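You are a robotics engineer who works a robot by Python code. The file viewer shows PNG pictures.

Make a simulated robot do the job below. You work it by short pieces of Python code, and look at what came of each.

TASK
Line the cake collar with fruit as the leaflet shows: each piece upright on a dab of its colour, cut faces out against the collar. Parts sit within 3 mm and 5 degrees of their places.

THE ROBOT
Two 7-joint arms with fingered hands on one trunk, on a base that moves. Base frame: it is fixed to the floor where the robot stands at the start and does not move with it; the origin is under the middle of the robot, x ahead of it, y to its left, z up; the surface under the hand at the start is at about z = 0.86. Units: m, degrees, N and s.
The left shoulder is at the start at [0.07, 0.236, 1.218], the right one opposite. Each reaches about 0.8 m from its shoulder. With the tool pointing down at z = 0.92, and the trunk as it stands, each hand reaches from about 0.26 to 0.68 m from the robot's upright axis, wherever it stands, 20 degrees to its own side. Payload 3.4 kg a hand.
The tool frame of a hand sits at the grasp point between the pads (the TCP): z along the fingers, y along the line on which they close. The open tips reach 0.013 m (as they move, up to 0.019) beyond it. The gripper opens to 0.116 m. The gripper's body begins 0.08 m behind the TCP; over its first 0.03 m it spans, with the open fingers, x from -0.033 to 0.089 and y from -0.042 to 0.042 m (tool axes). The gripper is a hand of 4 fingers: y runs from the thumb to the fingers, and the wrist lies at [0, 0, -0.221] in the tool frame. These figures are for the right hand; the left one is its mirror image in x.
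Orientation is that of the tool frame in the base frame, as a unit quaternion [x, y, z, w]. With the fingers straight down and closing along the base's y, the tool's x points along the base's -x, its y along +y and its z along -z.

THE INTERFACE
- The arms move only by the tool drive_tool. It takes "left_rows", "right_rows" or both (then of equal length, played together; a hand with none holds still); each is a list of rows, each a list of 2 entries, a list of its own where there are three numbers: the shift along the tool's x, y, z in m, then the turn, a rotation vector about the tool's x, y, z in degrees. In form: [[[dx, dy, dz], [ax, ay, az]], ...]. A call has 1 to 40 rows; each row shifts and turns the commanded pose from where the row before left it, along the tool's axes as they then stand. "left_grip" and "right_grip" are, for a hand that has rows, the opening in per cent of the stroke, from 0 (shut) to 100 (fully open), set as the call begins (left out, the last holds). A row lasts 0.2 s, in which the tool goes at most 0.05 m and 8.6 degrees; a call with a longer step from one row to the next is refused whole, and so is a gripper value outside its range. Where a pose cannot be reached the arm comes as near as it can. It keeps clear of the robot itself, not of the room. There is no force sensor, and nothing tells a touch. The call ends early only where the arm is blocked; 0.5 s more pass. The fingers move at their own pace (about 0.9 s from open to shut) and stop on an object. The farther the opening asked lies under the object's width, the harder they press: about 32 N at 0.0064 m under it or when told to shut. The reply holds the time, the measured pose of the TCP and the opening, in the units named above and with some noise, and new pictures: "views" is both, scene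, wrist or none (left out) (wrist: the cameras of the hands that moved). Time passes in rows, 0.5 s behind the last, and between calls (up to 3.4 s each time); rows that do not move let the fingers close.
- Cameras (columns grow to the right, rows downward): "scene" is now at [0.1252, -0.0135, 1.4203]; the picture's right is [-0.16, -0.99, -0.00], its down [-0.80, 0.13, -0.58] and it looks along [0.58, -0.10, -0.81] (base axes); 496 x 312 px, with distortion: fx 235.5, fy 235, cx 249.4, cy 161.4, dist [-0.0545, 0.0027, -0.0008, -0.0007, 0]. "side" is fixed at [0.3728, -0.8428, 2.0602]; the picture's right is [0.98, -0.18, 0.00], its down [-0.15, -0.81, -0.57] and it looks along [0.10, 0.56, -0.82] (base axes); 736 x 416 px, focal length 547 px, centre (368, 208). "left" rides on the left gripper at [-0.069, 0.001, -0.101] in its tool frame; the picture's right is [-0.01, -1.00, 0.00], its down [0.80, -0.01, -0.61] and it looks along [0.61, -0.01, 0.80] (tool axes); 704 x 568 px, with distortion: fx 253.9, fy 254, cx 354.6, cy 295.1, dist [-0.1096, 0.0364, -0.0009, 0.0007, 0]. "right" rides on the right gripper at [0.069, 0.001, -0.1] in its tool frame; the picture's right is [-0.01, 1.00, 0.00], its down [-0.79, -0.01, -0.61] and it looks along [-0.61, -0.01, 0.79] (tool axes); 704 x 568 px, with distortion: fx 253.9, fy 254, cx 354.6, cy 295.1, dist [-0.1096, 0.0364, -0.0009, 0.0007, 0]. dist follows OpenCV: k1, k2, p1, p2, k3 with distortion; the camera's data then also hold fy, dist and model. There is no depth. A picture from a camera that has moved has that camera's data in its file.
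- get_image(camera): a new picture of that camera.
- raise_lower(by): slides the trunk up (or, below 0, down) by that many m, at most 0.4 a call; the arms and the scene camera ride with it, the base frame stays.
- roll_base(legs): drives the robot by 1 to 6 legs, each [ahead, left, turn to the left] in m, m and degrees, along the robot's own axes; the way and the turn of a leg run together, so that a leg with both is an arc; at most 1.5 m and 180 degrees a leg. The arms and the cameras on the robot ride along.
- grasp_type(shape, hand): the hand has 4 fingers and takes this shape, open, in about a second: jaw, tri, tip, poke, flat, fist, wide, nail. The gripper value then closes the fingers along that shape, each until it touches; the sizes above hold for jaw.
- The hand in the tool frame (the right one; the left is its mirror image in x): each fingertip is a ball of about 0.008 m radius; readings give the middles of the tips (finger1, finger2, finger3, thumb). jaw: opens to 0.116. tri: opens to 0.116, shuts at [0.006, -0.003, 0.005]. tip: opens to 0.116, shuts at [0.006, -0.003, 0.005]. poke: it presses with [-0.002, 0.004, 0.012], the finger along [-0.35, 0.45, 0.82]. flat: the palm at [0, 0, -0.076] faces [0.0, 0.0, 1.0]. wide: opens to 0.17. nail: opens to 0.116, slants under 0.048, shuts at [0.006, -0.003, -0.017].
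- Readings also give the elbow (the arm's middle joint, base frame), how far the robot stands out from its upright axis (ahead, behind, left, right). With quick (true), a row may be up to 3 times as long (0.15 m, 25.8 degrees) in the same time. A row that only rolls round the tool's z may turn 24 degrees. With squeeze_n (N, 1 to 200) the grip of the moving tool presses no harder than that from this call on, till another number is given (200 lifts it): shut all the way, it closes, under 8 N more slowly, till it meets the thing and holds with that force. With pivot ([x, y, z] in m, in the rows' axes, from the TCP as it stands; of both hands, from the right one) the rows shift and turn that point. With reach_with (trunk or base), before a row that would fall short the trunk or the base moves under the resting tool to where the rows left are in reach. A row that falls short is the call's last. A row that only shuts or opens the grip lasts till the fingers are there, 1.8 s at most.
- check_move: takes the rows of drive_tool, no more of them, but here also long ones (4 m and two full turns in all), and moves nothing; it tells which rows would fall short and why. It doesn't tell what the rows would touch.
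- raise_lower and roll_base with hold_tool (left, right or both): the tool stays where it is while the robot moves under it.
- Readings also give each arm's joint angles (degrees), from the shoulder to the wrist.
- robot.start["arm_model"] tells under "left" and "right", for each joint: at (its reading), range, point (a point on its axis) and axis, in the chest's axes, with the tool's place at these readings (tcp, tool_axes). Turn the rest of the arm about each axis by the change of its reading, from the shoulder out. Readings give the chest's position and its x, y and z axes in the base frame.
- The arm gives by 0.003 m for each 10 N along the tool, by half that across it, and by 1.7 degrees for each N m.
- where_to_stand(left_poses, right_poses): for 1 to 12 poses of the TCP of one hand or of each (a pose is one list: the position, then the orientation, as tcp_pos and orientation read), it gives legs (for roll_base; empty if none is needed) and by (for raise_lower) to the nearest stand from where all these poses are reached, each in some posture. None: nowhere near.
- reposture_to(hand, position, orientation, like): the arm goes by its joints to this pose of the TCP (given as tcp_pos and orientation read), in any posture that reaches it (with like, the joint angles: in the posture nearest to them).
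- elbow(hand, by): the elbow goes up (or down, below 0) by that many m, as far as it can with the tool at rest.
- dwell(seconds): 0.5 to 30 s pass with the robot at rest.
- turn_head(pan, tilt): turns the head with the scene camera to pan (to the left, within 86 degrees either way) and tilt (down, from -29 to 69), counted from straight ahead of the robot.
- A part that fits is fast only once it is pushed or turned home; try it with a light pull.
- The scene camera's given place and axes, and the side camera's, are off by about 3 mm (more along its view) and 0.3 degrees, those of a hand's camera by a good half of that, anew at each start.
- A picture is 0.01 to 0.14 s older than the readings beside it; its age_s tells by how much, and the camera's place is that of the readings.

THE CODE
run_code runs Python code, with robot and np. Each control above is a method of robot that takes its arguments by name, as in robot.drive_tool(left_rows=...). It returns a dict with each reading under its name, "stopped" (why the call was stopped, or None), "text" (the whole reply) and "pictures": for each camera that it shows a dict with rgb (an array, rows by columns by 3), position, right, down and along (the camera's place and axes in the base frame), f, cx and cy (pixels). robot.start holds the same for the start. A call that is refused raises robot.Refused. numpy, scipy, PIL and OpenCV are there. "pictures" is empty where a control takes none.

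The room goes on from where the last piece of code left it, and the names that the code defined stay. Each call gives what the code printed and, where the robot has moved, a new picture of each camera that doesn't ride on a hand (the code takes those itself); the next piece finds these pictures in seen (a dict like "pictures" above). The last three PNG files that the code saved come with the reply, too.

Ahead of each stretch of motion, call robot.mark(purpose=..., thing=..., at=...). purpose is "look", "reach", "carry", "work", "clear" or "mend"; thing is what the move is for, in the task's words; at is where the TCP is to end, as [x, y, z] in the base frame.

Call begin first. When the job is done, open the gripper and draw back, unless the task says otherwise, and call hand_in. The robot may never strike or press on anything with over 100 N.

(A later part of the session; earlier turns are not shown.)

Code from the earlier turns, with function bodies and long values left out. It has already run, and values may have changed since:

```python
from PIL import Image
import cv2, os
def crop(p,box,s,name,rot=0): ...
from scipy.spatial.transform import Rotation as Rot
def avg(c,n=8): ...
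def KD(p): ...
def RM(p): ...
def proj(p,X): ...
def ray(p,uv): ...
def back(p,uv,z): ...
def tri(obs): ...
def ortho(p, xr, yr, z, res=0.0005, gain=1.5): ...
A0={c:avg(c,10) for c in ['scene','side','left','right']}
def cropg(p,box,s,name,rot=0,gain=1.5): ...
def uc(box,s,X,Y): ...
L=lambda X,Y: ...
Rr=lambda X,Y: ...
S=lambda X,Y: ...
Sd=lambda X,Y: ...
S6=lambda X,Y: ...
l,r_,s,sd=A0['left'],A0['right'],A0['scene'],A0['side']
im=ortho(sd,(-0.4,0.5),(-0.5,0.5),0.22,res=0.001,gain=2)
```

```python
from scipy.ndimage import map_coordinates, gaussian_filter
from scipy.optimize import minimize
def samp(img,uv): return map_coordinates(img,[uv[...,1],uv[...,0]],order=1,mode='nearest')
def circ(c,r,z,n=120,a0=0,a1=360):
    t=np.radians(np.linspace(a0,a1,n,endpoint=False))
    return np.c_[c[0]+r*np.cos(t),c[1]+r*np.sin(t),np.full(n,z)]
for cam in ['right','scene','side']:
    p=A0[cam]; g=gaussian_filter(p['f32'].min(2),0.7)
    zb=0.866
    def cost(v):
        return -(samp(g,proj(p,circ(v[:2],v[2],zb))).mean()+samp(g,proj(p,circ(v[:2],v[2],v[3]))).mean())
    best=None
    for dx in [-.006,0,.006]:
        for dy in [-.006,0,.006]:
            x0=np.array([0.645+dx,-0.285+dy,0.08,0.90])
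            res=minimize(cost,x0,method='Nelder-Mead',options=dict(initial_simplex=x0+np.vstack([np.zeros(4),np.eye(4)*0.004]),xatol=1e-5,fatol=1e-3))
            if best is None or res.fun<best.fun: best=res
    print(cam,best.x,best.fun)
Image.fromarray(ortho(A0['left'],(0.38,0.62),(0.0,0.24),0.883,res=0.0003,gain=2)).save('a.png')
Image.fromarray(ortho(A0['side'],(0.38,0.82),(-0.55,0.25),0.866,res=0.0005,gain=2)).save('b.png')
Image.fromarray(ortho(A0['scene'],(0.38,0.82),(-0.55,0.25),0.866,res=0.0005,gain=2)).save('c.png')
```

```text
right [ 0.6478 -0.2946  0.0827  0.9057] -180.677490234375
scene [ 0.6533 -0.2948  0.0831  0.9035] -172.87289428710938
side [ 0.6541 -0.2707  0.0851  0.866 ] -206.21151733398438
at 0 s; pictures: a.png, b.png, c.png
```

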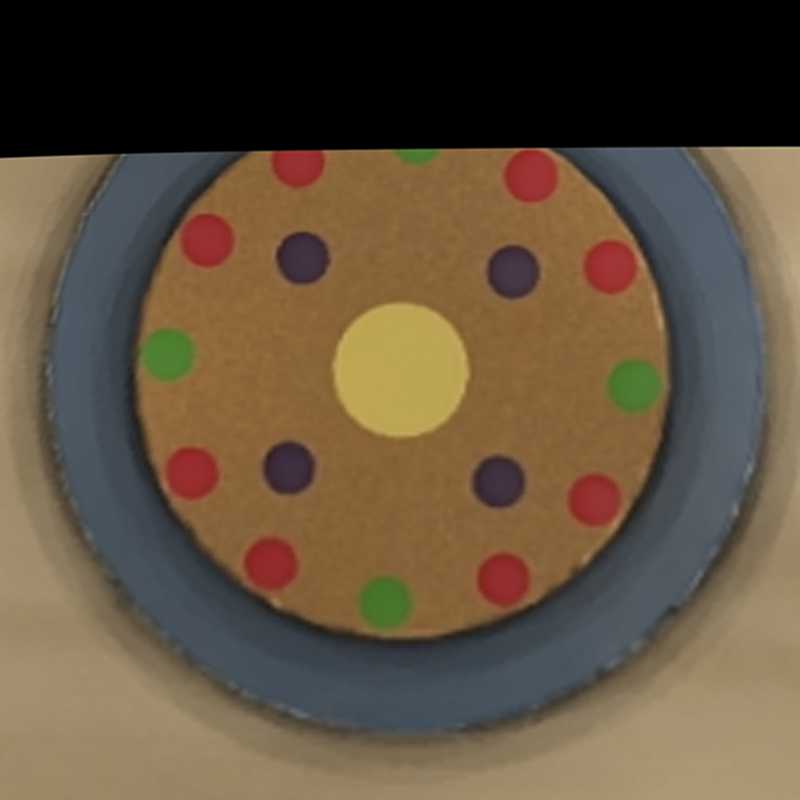

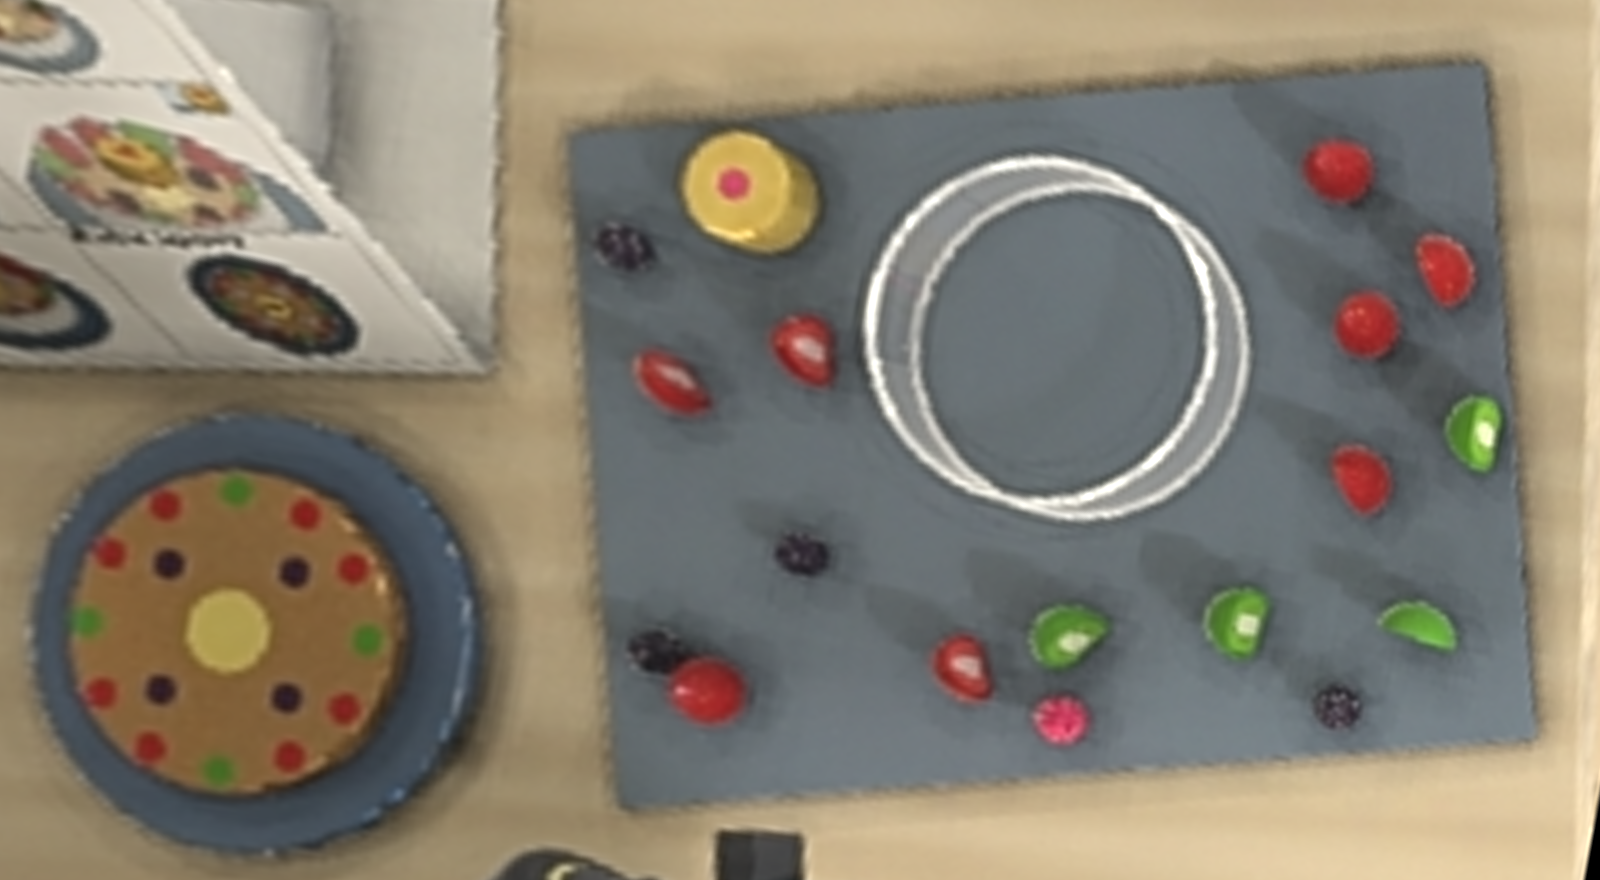

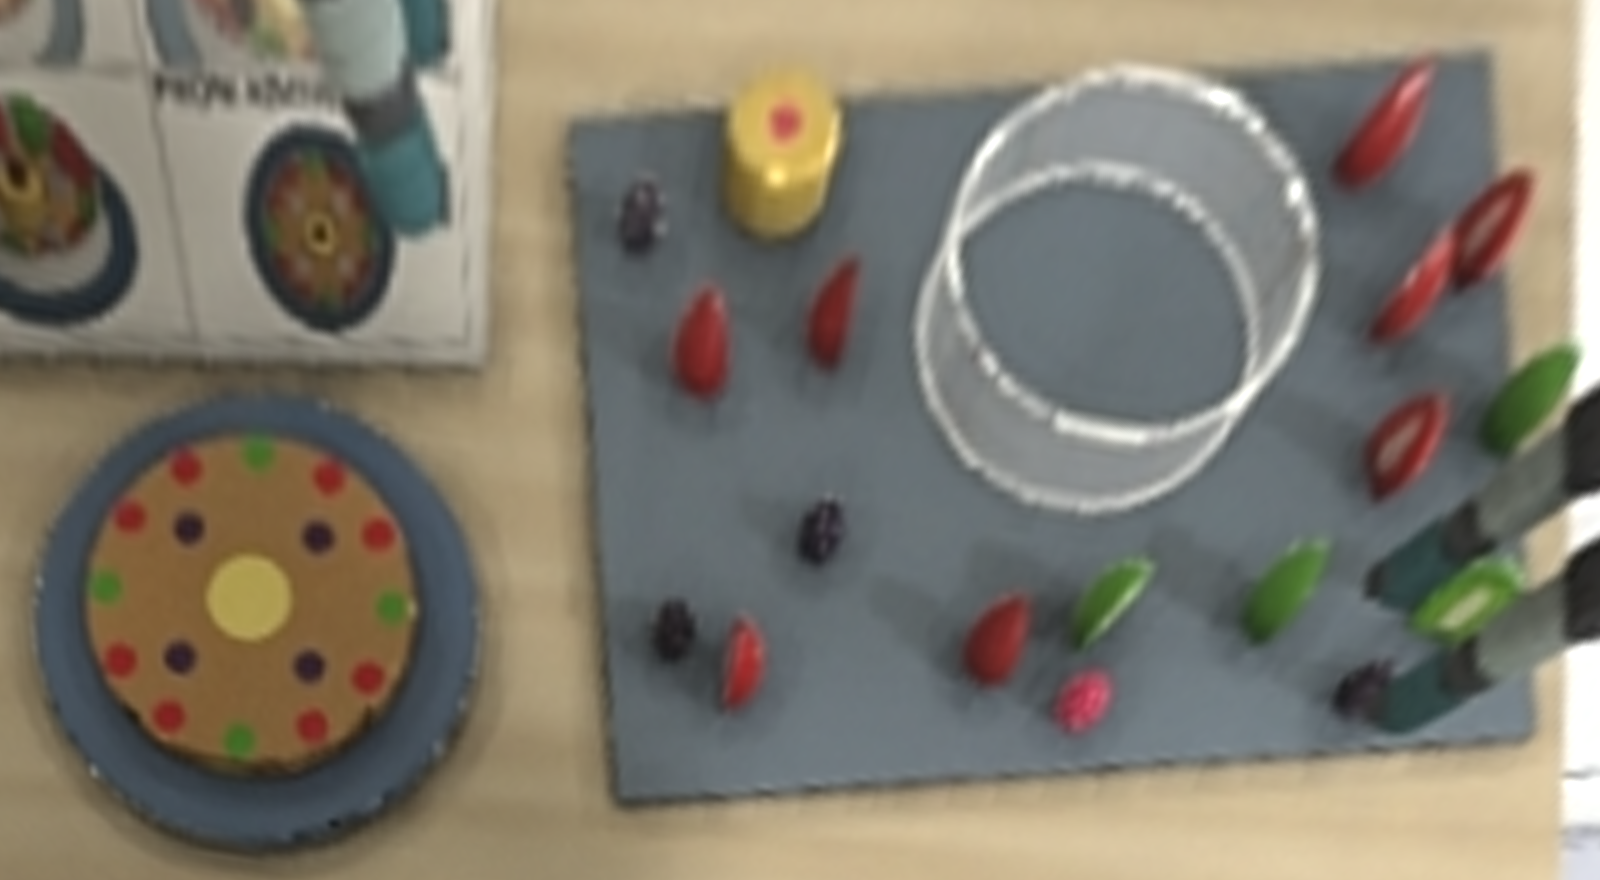

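```python
AM=robot.start['arm_model']
def rv(a,t):
    a=np.asarray(a,float);a=a/np.linalg.norm(a);K=np.array([[0,-a[2],a[1]],[a[2],0,-a[0]],[-a[1],a[0],0]])
    return np.eye(3)+np.sin(t)*K+(1-np.cos(t))*K@K
def fk(hand,q,full=False):
    m=AM[hand];R=np.eye(3);t=np.zeros(3);pts=[];axs=[]
    for i in range(7):
        p=np.array(m['point'][i]);a=np.array(m['axis'][i])
        pts.append(R@p+t);axs.append(R@a)
        Ri=rv(a,np.radians(q[i]-m['at'][i]))
        t=R@(p-Ri@p)+t;R=R@Ri
    P_=R@np.array(m['tcp'])+t;RR=R@np.array(m['tool_axes']).T
    return (P_,RR,np.array(pts),np.array(axs)) if full else (P_,RR)
def Rdown(yaw):  # yaw 0: tool x -> -x base, y -> +y, z down; yaw about base z
    return rv([0,0,1],np.radians(yaw))@np.diag([-1.,1,-1])
def ik(hand,P_,RR,q0,it=60):
    lim=np.array(AM[hand]['range']);q=np.array(q0,float)
    for k in range(it):
        p,R,pts,axs=fk(hand,q,True)
        e=np.r_[P_-p,0.2*Rot.from_matrix(RR@R.T).as_rotvec()]
        if np.linalg.norm(e)<2e-4: break
        J=np.r_[np.cross(axs,p-pts).T,0.2*axs.T]
        free=np.ones(7,bool)
        for _ in range(3):
            Jf=J*free
            dq=np.degrees(Jf.T@np.linalg.solve(Jf@Jf.T+1e-4*np.eye(6),e))
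            bad=((q<=lim[:,0]+2.01)&(dq<0))|((q>=lim[:,1]-2.01)&(dq>0))
            if not bad.any(): break
            free&=~bad
        dq*=min(1,20/max(1e-9,np.abs(dq).max()))
        q=np.clip(q+dq,lim[:,0]+2,lim[:,1]-2)
    return q,np.linalg.norm(e)
def tochest(P_,RR,b):  # b = x,y,heading,chest z
    Rb=rv([0,0,1],np.radians(b[2]))
    return Rb.T@(np.array(P_)-np.array([b[0],b[1],b[3]])),Rb.T@RR
pts={'S1':(0.473,-0.108),'S2':(0.627,-0.093),'S3':(0.643,-0.158),'S4':(0.484,-0.237),'S5':(0.578,-0.436),'S6':(0.655,-0.438),'S7':(0.682,-0.477),'S8':(0.732,-0.425),
'K1':(0.498,-0.29),'K2':(0.505,-0.373),'K3':(0.505,-0.463),'K4':(0.60,-0.492),'B3':(0.694,-0.07),'B4':(0.466,-0.424),'R':(0.461,-0.287),'Y':(0.72,-0.137),
'c1':(0.575,0.12),'c2':(0.555,0.17),'c3':(0.505,0.19),'c4':(0.435,0.12),'c5':(0.505,0.05)}
for b in [(0.11,-0.05,0,1.2185),(0.10,-0.05,15,1.2185),(0.09,-0.05,25,1.2185),(0.09,-0.1,25,1.2185),(0.09,-0.05,25,1.17),(0.09,-0.03,30,1.17)]:
    print(b);o=[]
    for k,v in pts.items():
        P_,RR=tochest([v[0],v[1],0.90],Rdown(90),b)
        q,e=ik('right',P_,RR,[50,40,-11,90,-60,80,0])
        o.append(f"{k}:{'ok' if e<1e-3 else 'X%.3f'%e}({q[3]:.0f},{q[5]:.0f},{q[6]:.0f})")
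    print('  ',' '.join(o))
qd=lambda yaw:list(Rot.from_matrix(Rdown(yaw)).as_quat())
print(robot.where_to_stand(right_poses=[[*pts[k],0.90,*qd(90)] for k in ['S7','S8','K4','Y','B3','R','c1','c2','c3','c4']])['text'])
```

```text
(0.11, -0.05, 0, 1.2185)
   S1:ok(115,104,76) S2:ok(73,96,53) S3:ok(75,96,46) S4:ok(123,101,59) S5:ok(93,95,19) S6:ok(68,94,11) S7:ok(49,91,-1) S8:ok(11,83,-10) K1:ok(121,99,49) K2:ok(117,93,36) K3:ok(108,92,20) K4:ok(80,94,8) B3:ok(35,88,37) B4:ok(121,85,30) R:ok(129,98,53) Y:ok(32,87,29) c1:X0.019(43,78,67) c2:X0.044(47,77,74) c3:X0.055(54,79,83) c4:ok(76,99,87) c5:ok(80,98,78)
(0.1, -0.05, 15, 1.2185)
   S1:ok(128,103,82) S2:ok(91,98,60) S3:ok(93,98,52) S4:ok(135,58,73) S5:ok(103,90,20) S6:ok(81,91,14) S7:ok(66,94,2) S8:ok(53,93,4) K1:ok(131,86,54) K2:ok(125,96,31) K3:ok(115,100,11) K4:ok(89,88,9) B3:ok(66,94,50) B4:ok(128,102,17) R:ok(139,92,54) Y:ok(65,94,41) c1:ok(62,94,73) c2:ok(48,91,72) c3:ok(55,93,80) c4:ok(92,102,96) c5:ok(96,102,86)
(0.09, -0.05, 25, 1.2185)
   S1:ok(135,99,85) S2:ok(100,98,63) S3:ok(101,96,54) S4:ok(140,94,59) S5:ok(105,100,12) S6:ok(85,90,12) S7:ok(70,85,4) S8:ok(61,91,5) K1:ok(136,98,43) K2:ok(128,103,22) K3:ok(116,103,4) K4:ok(91,98,1) B3:ok(79,96,53) B4:ok(129,103,9) R:X0.004(142,99,43) Y:ok(76,95,44) c1:ok(76,97,78) c2:ok(66,95,80) c3:ok(71,97,87) c4:ok(101,104,101) c5:ok(106,103,90)
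(0.09, -0.1, 25, 1.2185)
   S1:ok(129,103,89) S2:ok(95,98,66) S3:ok(98,97,59) S4:ok(139,85,75) S5:ok(111,98,22) S6:ok(92,88,21) S7:ok(79,84,13) S8:ok(68,58,10) K1:ok(137,93,57) K2:ok(132,100,34) K3:ok(123,103,14) K4:ok(99,98,11) B3:ok(71,95,55) B4:ok(135,103,20) R:X0.008(142,94,59) Y:ok(72,95,47) c1:ok(60,94,76) c2:ok(45,91,74) c3:ok(50,92,82) c4:ok(88,101,100) c5:ok(95,101,90)
(0.09, -0.05, 25, 1.17)
   S1:ok(138,104,88) S2:ok(103,103,65) S3:ok(103,101,56) S4:X0.003(142,103,59) S5:ok(108,107,13) S6:ok(88,99,12) S7:ok(73,93,4) S8:ok(64,68,4) K1:ok(139,108,44) K2:ok(131,110,24) K3:ok(118,107,8) K4:ok(94,101,4) B3:ok(81,101,55) B4:ok(131,107,14) R:X0.014(142,107,45) Y:ok(79,101,45) c1:ok(79,101,81) c2:ok(69,99,82) c3:ok(73,101,90) c4:ok(104,107,105) c5:ok(108,106,93)
(0.09, -0.03, 30, 1.17)
   S1:X0.008(142,69,90) S2:ok(110,101,65) S3:ok(109,63,56) S4:X0.011(142,107,49) S5:ok(106,107,6) S6:ok(87,99,7) S7:ok(71,94,-1) S8:ok(64,87,4) K1:ok(140,110,35) K2:ok(129,106,18) K3:ok(115,106,1) K4:ok(91,104,-3) B3:ok(90,101,55) B4:ok(128,106,6) R:X0.016(142,106,36) Y:ok(86,101,45) c1:ok(90,103,84) c2:ok(83,102,87) c3:ok(87,103,94) c4:ok(114,108,109) c5:ok(117,107,95)
legs: [[0.075, 0.0, 0.0], [0.0, 0.0, 30.0]]
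by: -0.1
at 0 s; pictures: scene, side
```

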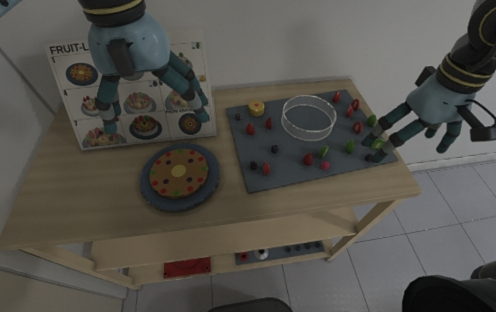

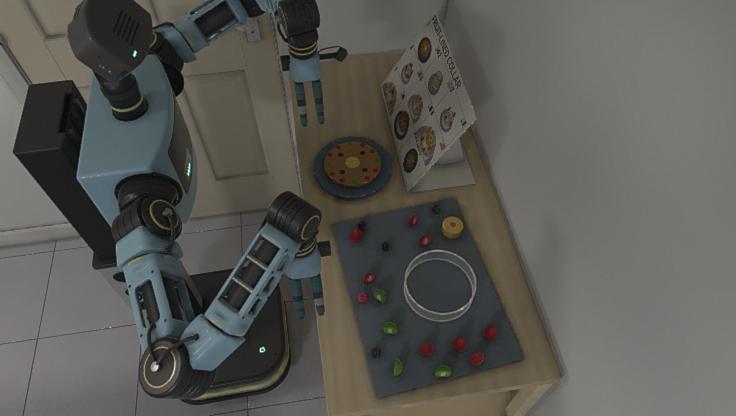

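```python
print('lower shelf corner',tri([(r_,np.array([314,140.])),(s,np.array([330,255.]))]))
print('mid shelf corner',tri([(r_,np.array([293,153.])),(s,np.array([356,233.]))]))
print('left leg foot',back(s,np.array([139,289.]),0), 'wall base',back(s,np.array([122,300.]),0))
```

```text
lower shelf corner (array([ 0.364 , -0.4879,  0.1295]), [array([0.2, 0.3]), array([0.2, 0.2])])
mid shelf corner (array([ 0.3634, -0.4958,  0.4796]), [array([0.1, 0.3]), array([0.1, 0.1])])
left leg foot [0.3846 0.5544 0.    ] wall base [0.3419 0.6421 0.    ]
at 0 s; pictures: none, as the robot has not moved
```

```python
th=np.radians(20.3);V=np.array([[np.sin(th),-(1-np.cos(th))],[1-np.cos(th),np.sin(th)]])/th
al=np.linalg.solve(V,[0.08,-0.04]);print(al)
robot.mark(purpose='reach',thing='cake collar',at=[0.52,-0.24,1.10])
R_=robot.roll_base(legs=[[float(al[0]),float(al[1]),20.3]])
print(R_['text'])
A1={c:avg(c,8) for c in ['scene','side','left','right']}
cropg(A1['right'],(0,0,704,568),2,'a.png',gain=1.5)
cropg(A1['left'],(0,0,704,568),1.5,'b.png',gain=1.8)
```

```text
[ 0.0721 -0.0538]
t: 2.0
left_tcp_pos: [0.435, 0.1722, 1.1825]
left_orientation: [-0.179, 0.984, 0.0, -0.002]
left_gripper_width: 0.1157
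left_shape: jaw
left_fingertips: [[-0.0186, 0.0653, 0.0055], [0.0185, 0.0661, 0.0049], [0.0193, -0.0656, 0.0048], [-0.0183, -0.0651, 0.0059]]
left_joint angles: [104.6, 28.7, -72.9, 100.4, -71.9, 110.8, -12.9]
left_elbow: [0.2537, 0.3889, 1.2927]
right_tcp_pos: [0.5233, -0.2359, 1.1026]
right_orientation: [-0.178, 0.984, 0.0, -0.001]
right_gripper_width: 0.1162
right_shape: jaw
right_fingertips: [[0.0191, 0.0662, 0.005], [-0.019, 0.0655, 0.0048], [-0.0194, -0.0661, 0.0045], [0.0193, -0.0664, 0.005]]
right_joint angles: [36.8, 80.4, -12.0, 127.4, -80.3, 114.6, 133.6]
right_elbow: [0.3752, -0.471, 1.1951]
trunk travel left (down, up): [-0.725, 0.215]
robot x, y, heading: [0.0767, -0.0398, 20.8]
stands out: [0.502, 0.263, 0.409, 0.577]
chest position: [0.0854, -0.0407, 1.2179]
chest axes: [[0.936, 0.3519, -0.0032], [-0.3519, 0.9361, 0.0012], [0.0034, 0.0, 1.0]]
head pan, tilt: [-9.5, 54.1]
at 2 s; pictures: scene, side, a.png, b.png
```

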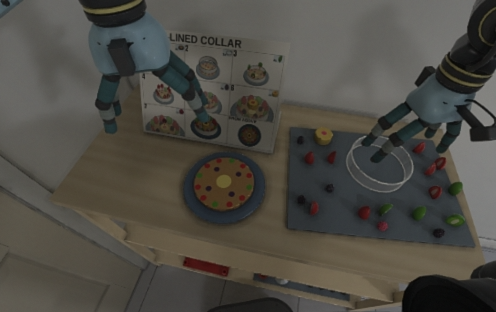

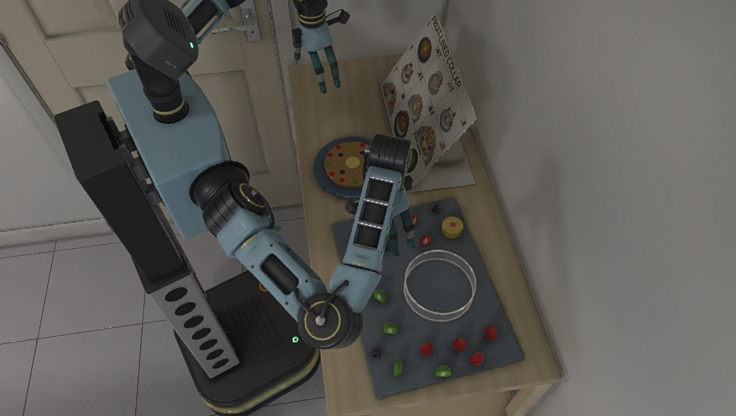

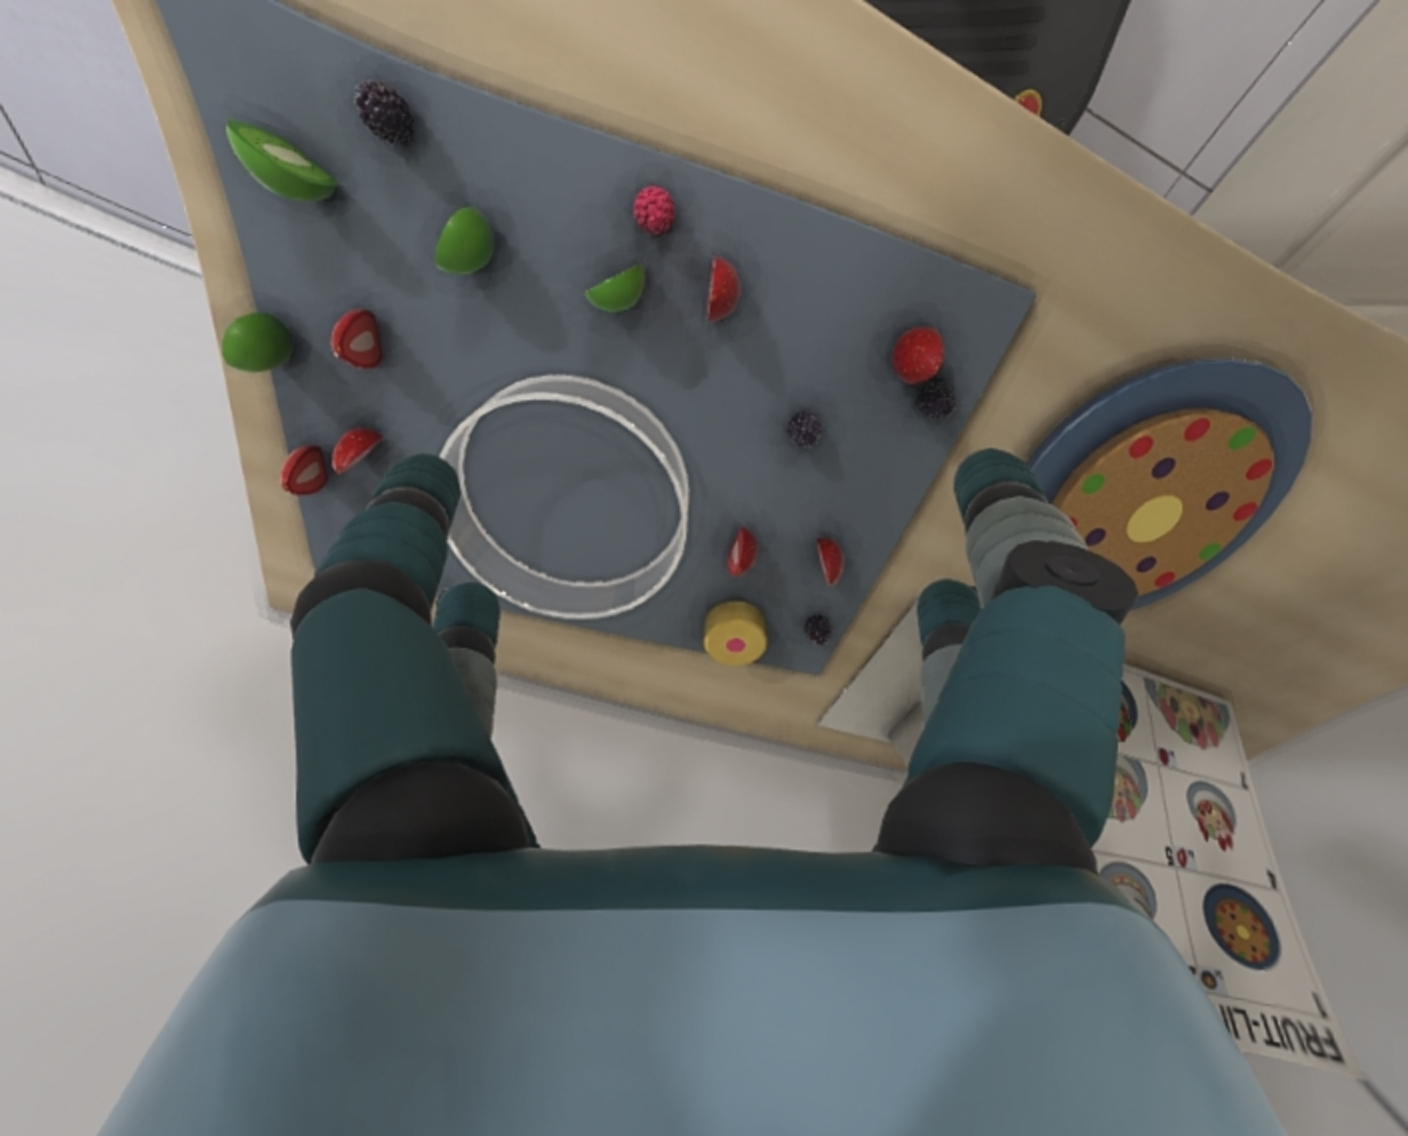

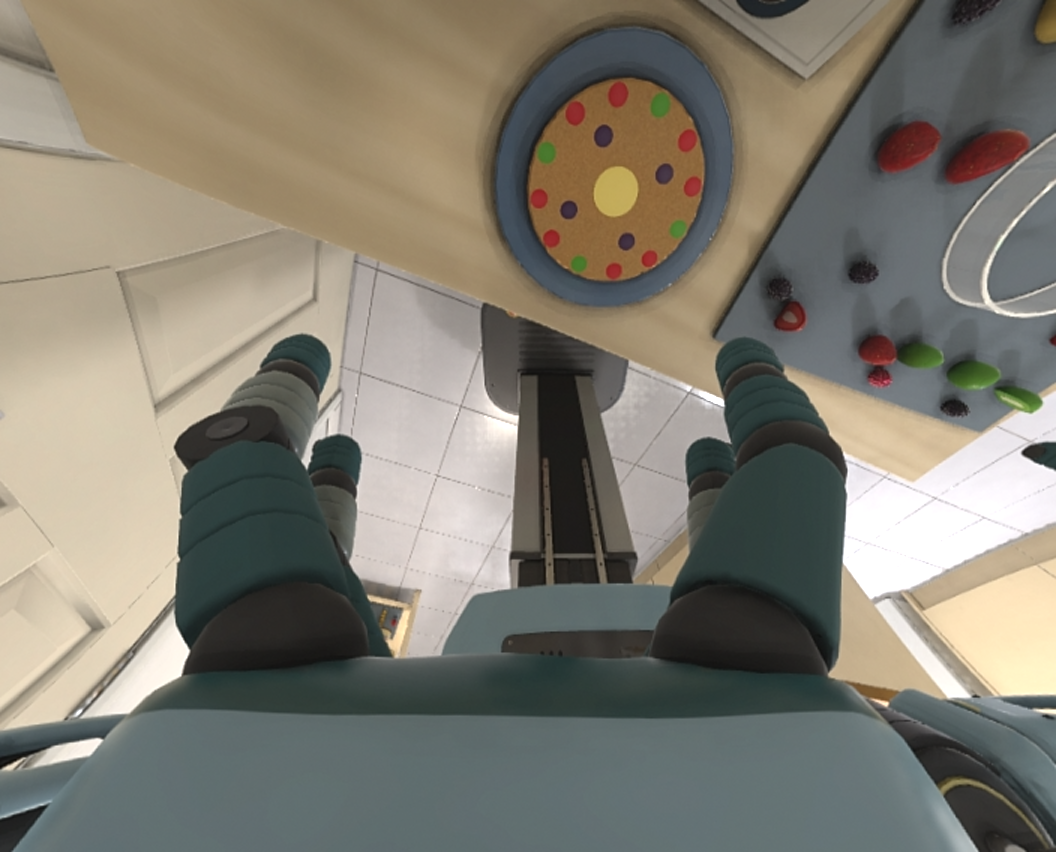

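```python
for i in range(4):
    p=robot.get_image(camera='right')['pictures']['right'];print(p['position'],p['right'],p['down'],p['along'],p['age_s'])
print(robot.get_image(camera='right')['text'])
print(R_['right_tcp_pos'],R_['right_orientation'])
cropg(A1['right'],(100,20,400,200),5,'a.png',gain=1.7)
cropg(A1['right'],(330,140,520,350),6,'b.png',gain=1.7)
cropg(A1['scene'],(125,25,300,160),8,'c.png',gain=1.8)
```

```text
[ 0.4577 -0.2583  1.2033] [-0.3435  0.9391  0.0015] [0.748  0.2726 0.605 ] [ 0.5677  0.2091 -0.7962] 0.025
[ 0.4577 -0.2583  1.2033] [-0.3435  0.9391  0.0015] [0.748  0.2726 0.605 ] [ 0.5677  0.2091 -0.7962] 0.025
[ 0.4577 -0.2583  1.2033] [-0.3435  0.9391  0.0015] [0.748  0.2726 0.605 ] [ 0.5677  0.2091 -0.7962] 0.025
[ 0.4577 -0.2583  1.2033] [-0.3435  0.9391  0.0015] [0.748  0.2726 0.605 ] [ 0.5677  0.2091 -0.7962] 0.025
taken
[0.5233, -0.2359, 1.1026] [-0.178, 0.984, 0.0, -0.001]
at 2 s; pictures: a.png, b.png, c.png
```

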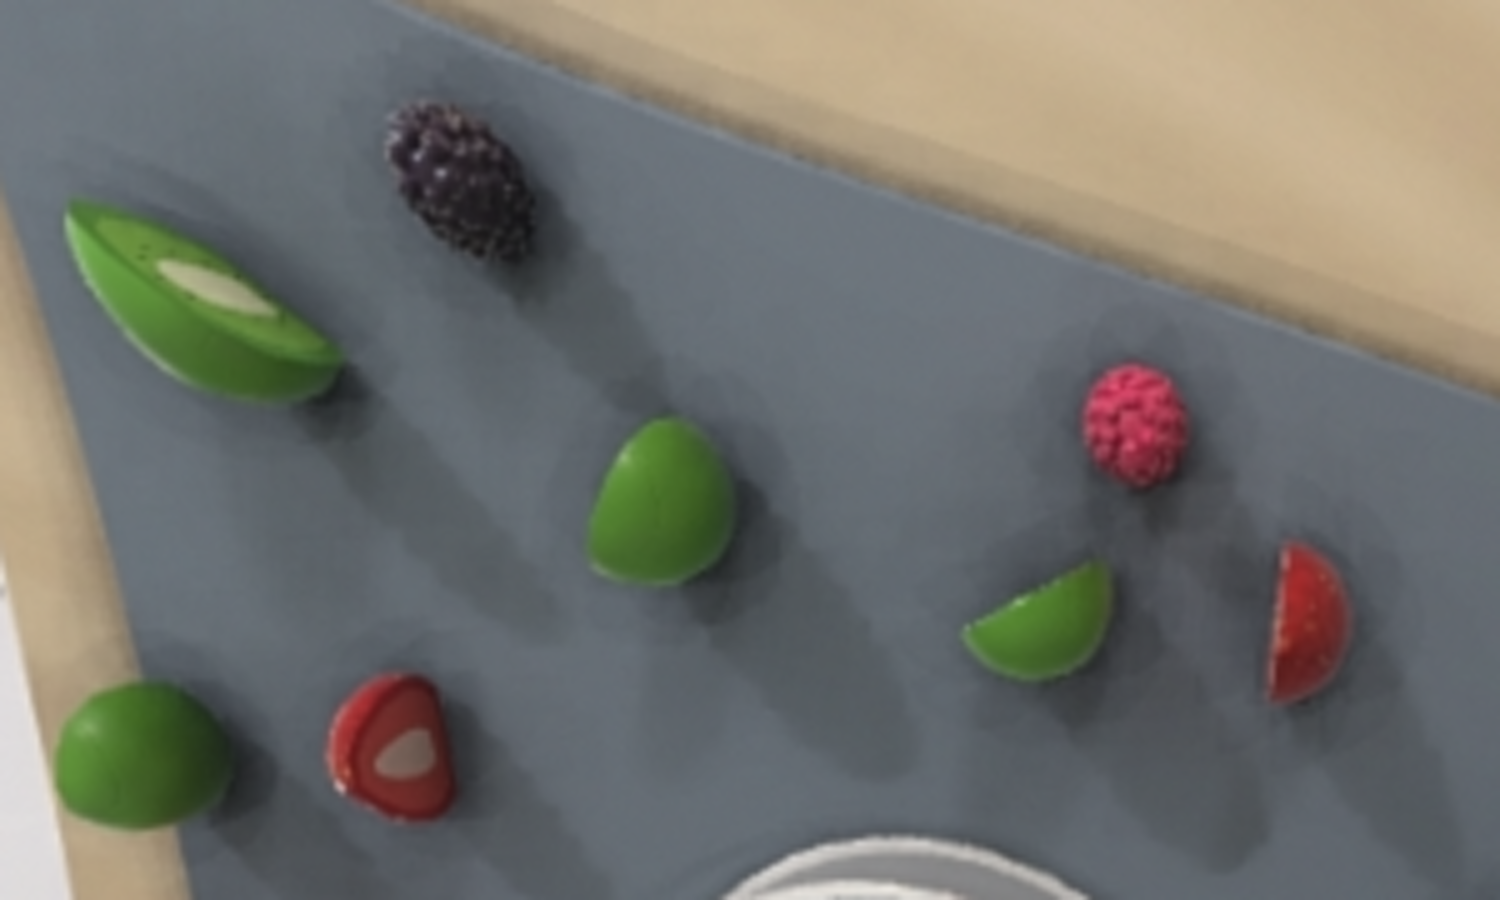

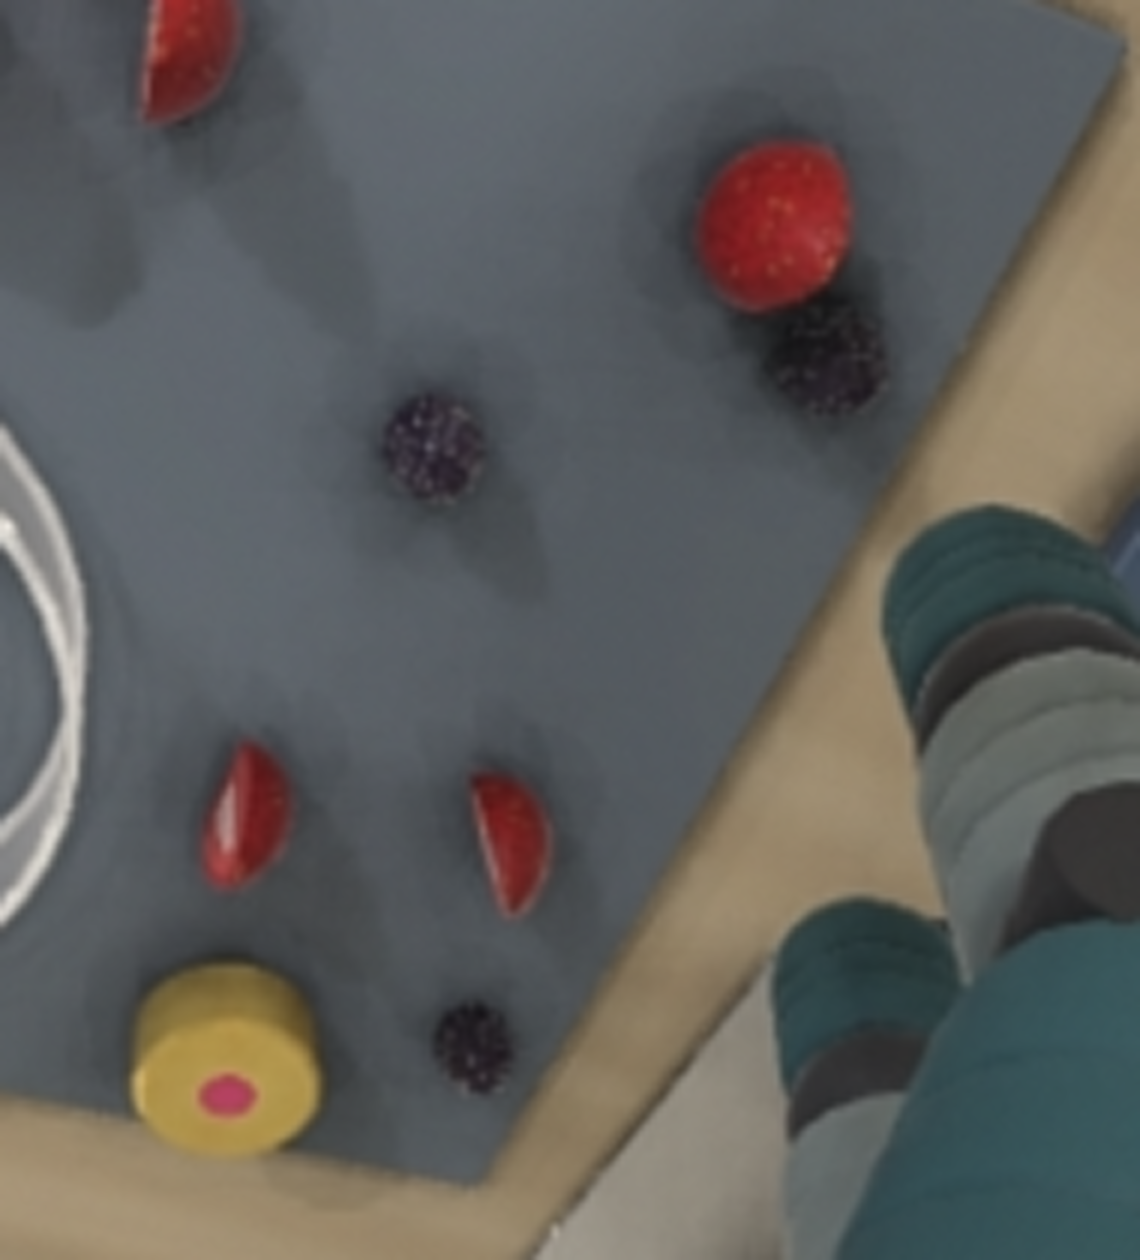

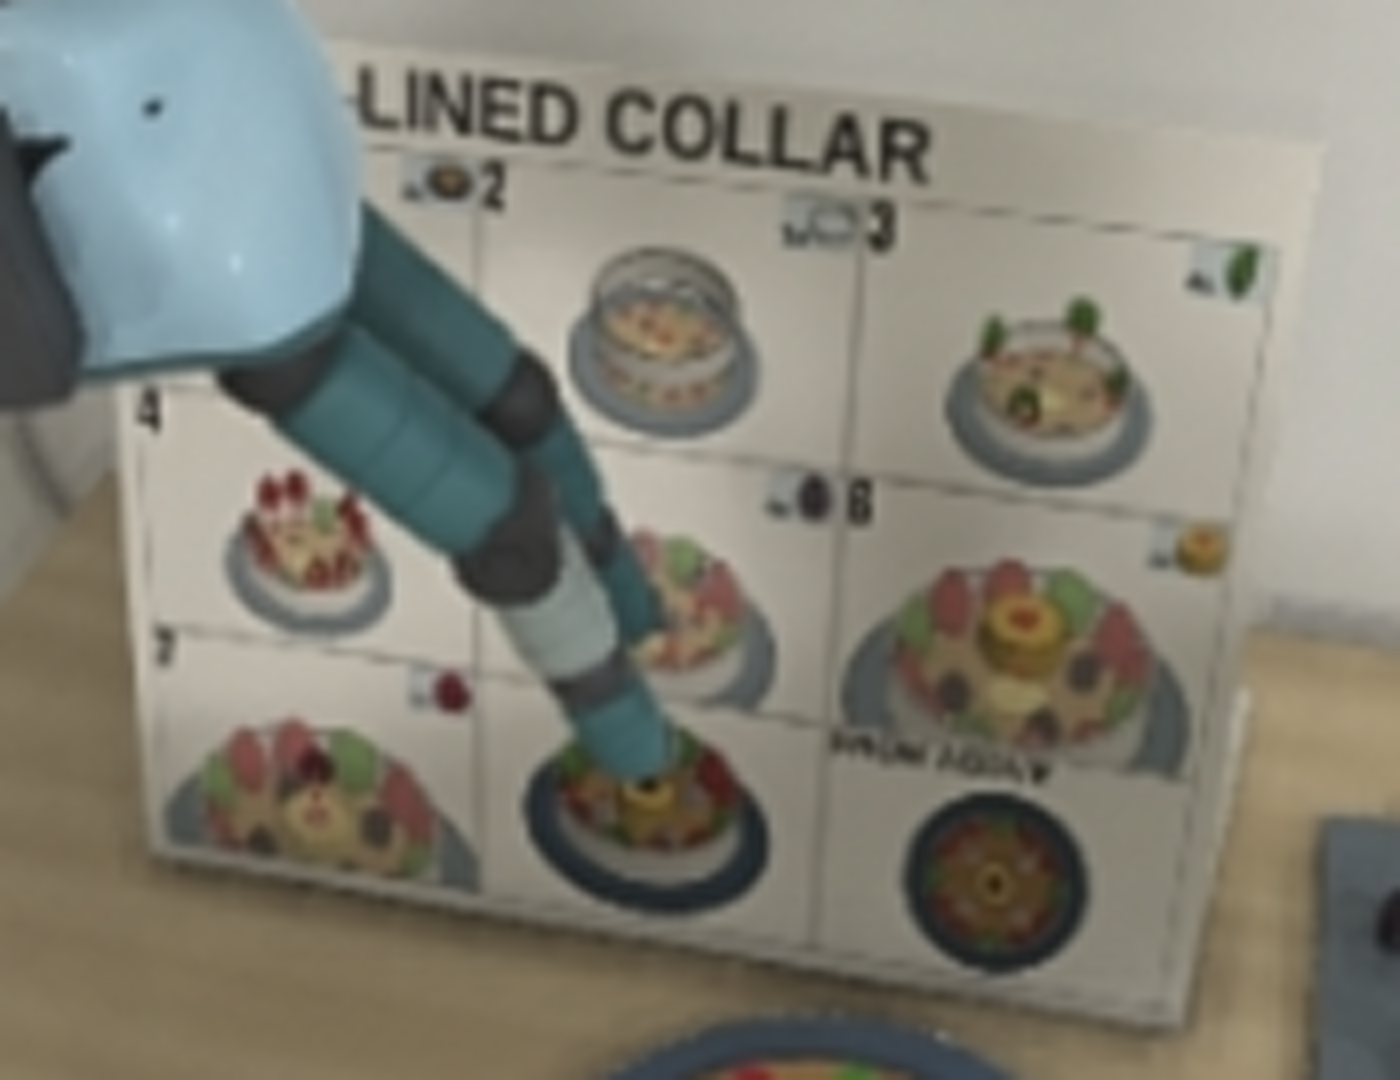

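```python
import time, copy
from scipy.interpolate import PchipInterpolator, CubicSpline
from scipy.spatial import ConvexHull
# ---------- parameters
PR={}  # name -> np.array
SG={}  # prior sigma
P0={}  # prior mean
def addp(n,v,sg):
    PR[n]=np.array(v,float);P0[n]=np.array(v,float);SG[n]=np.broadcast_to(np.array(sg,float),PR[n].shape).copy()
for c,(a,b) in dict(scene=(.003,.3),side=(.004,.3),left=(.002,.2),right=(.002,.2)).items():
    addp('cam_'+c,np.zeros(6),[a]*3+[np.radians(b)]*3)
VW={}
def addview(n,p):
    VW[n]=p; p['name']=n; p['R0']=RM(p)
    addp('v_'+n,np.zeros(6),[1e-6]*6 if p['cam']=='side' else [.0004]*3+[np.radians(.06)]*3)
def vcor(p,pr=None):
    pr=pr or PR
    d=pr['cam_'+p['cam']]+pr.get('v_'+p.get('name',''),0)
    R0=p.get('R0',RM(p)); R=Rot.from_rotvec(d[3:]).as_matrix().T@R0
    q=dict(p);q['position']=p['position']+R0.T@d[:3];q['right'],q['down'],q['along']=R
    return q
for c in A0: addview(c+'0',A0[c])
for c in ['scene','left','right']: addview(c+'1',A1[c])
addp('ztray',[0.866],[0.003])
addp('cake',[0.506,0.120,0.884,np.radians(-3.7)],[.01,.01,.005,.1])
addp('caked',[0.070,0.070,0.0445,0.008,0.008,0.020],[.002]*6)
# half shapes: height, thickness ratio, half widths at knots
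KN=np.array([0,.15,.3,.45,.6,.75,.87,.95,1.0])
addp('shS',[0.042,0.95,.012,.0145,.015,.0145,.0125,.0095,.0065,.004,.0005],[.01,.2]+[.003]*8+[.002])
addp('shK',[0.044,0.85,.012,.016,.0175,.018,.017,.0145,.011,.007,.0005],[.01,.2]+[.003]*8+[.002])
addp('shB',[0.026,1,.005,.0085,.0098,.010,.0098,.0085,.0065,.004,.0005],[.01,1e-4]+[.002]*8+[.002])
addp('shR',[0.024,1,.006,.0095,.011,.011,.0105,.009,.007,.004,.0005],[.01,1e-4]+[.002]*8+[.002])
addp('shY',[0.030,0.024],[.01,.005])
addp('collar',[0.649,-0.294],[.01,.01]); addp('shC',[0.083,0.001,0.039],[.003,.001,.005])
init={'S1':(0.473,-0.108,90),'S2':(0.627,-0.093,-35),'S3':(0.643,-0.158,-75),'S4':(0.484,-0.237,-65),'S5':(0.578,-0.436,120),'S6':(0.655,-0.438,65),'S7':(0.682,-0.477,115),'S8':(0.732,-0.425,20),
'K1':(0.498,-0.29,-135),'K2':(0.505,-0.373,-95),'K3':(0.505,-0.463,165),'K4':(0.60,-0.492,-85),
'B1':(0.495,-0.086,0),'B2':(0.543,-0.158,0),'B3':(0.694,-0.07,0),'B4':(0.466,-0.424,0),'R':(0.461,-0.287,0),'Y':(0.72,-0.137,0)}
for k,v in init.items(): addp(k,[v[0],v[1],np.radians(v[2])],[.02,.02,1 if k[0] in 'SK' else 1e-4])
def prof(sh,s):
    # interpolate the squared half width
    return np.sqrt(np.clip(CubicSpline(KN,sh[2:]**2)(s),1e-10,None))
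def localpts(kind,st,pr):
    s,t=st[:,0],st[:,1]
    if kind=='Y':
        h,r=pr['shY'];return np.c_[r*np.cos(t),r*np.sin(t),h*s]
    sh=pr['sh'+kind];w=prof(sh,s)
    if kind in 'SK':  # origin: middle of the bounding box's foot; +x out of the cut face
        T=sh[1]*sh[2:].max()
        return np.c_[T/2-sh[1]*w*np.sin(t),w*np.cos(t),sh[0]*s]
    return np.c_[w*np.cos(t),w*np.sin(t),sh[0]*s]
def grid(kind):
    s=np.array([0,1.]) if kind=='Y' else np.sin(np.linspace(0,np.pi/2,36))
    t=np.linspace(0,np.pi,25) if kind in 'SK' else np.linspace(0,2*np.pi,64,endpoint=False)
    return np.array(np.meshgrid(s,t)).reshape(2,-1).T
DAB={}
for i in range(12): DAB[('dK%d' if i%3==0 else 'dS%d')%i]=(0 if i%3==0 else 1,30*i,3)
for i in range(4): DAB['dB%d'%i]=(2,45+90*i,4)
DAB['dY']=(None,0,5)
def dabc(n,pr=None):
    pr=pr or PR;c=pr['cake'];d=pr['caked'];ri,a,_=DAB[n];r=0 if ri is None else d[ri];a=np.radians(a)+c[3]
    return np.array([c[0]+r*np.cos(a),c[1]+r*np.sin(a),c[2]])
def objpts(n,st,pr=None):
    pr=pr or PR
    if n[0]=='d':
        r=pr['caked'][DAB[n][2]];return dabc(n,pr)+np.c_[r*np.cos(st[:,1]),r*np.sin(st[:,1]),0*st[:,1]]
    if n=='collar':
        r,z0,z1=pr['shC'];c=pr['collar']
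        return np.c_[c[0]+r*np.cos(st[:,1]),c[1]+r*np.sin(st[:,1]),pr['ztray'][0]+z0+(z1-z0)*st[:,0]]
    v=pr[n];X=localpts(n[0],st,pr)
    return X@rv([0,0,1],v[2]).T+np.array([v[0],v[1],pr['ztray'][0]])
def objgrid(n):
    if n[0]=='d': return np.c_[np.zeros(90),np.linspace(0,2*np.pi,90,endpoint=False)]
    return grid(n[0])
def overlay(p,names,box,s,fn,gain=1.7,extra=()):
    q=vcor(p);im=np.array(cropg(p,box,s,fn,gain=gain))
    def dr(uv,col,closed=True):
        z=((uv-np.array(box[:2])+.5)*s-.5)
        if np.abs(z).max()<1e4: cv2.polylines(im,[np.round(z*8).astype(np.int32)],closed,col,1,cv2.LINE_AA,3)
    for n in names:
        if n=='collar':
            for k in (0,1): dr(proj(q,objpts(n,np.c_[np.full(90,k),np.linspace(0,2*np.pi,90)])),(0,255,255))
            continue
        X=objpts(n,objgrid(n))
        if ((X-q['position'])@q['along']/np.linalg.norm(X-q['position'],axis=1)).min()<0.4: continue
        uv=proj(q,X);dr(uv[ConvexHull(uv).vertices],(255,255,0))
        if n[0] in 'SK':
            s_=np.sin(np.linspace(0,np.pi/2,20));st=np.r_[np.c_[s_,0*s_],np.c_[s_[::-1],0*s_+np.pi]]
            dr(proj(q,objpts(n,st)),(0,255,255))
    for X,col in extra: dr(proj(q,X),col)
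    Image.fromarray(im).save(fn);return im
FR=list(init)
overlay(VW['right1'],FR+list(DAB)+['collar'],(100,20,680,350),2.6,'a.png')
overlay(VW['right0'],FR+list(DAB)+['collar'],(230,230,490,400),5,'b.png')
overlay(VW['scene0'],FR+list(DAB)+['collar'],(215,75,410,200),7,'c.png');
```

```text
at 2 s; pictures: a.png, b.png, c.png
```

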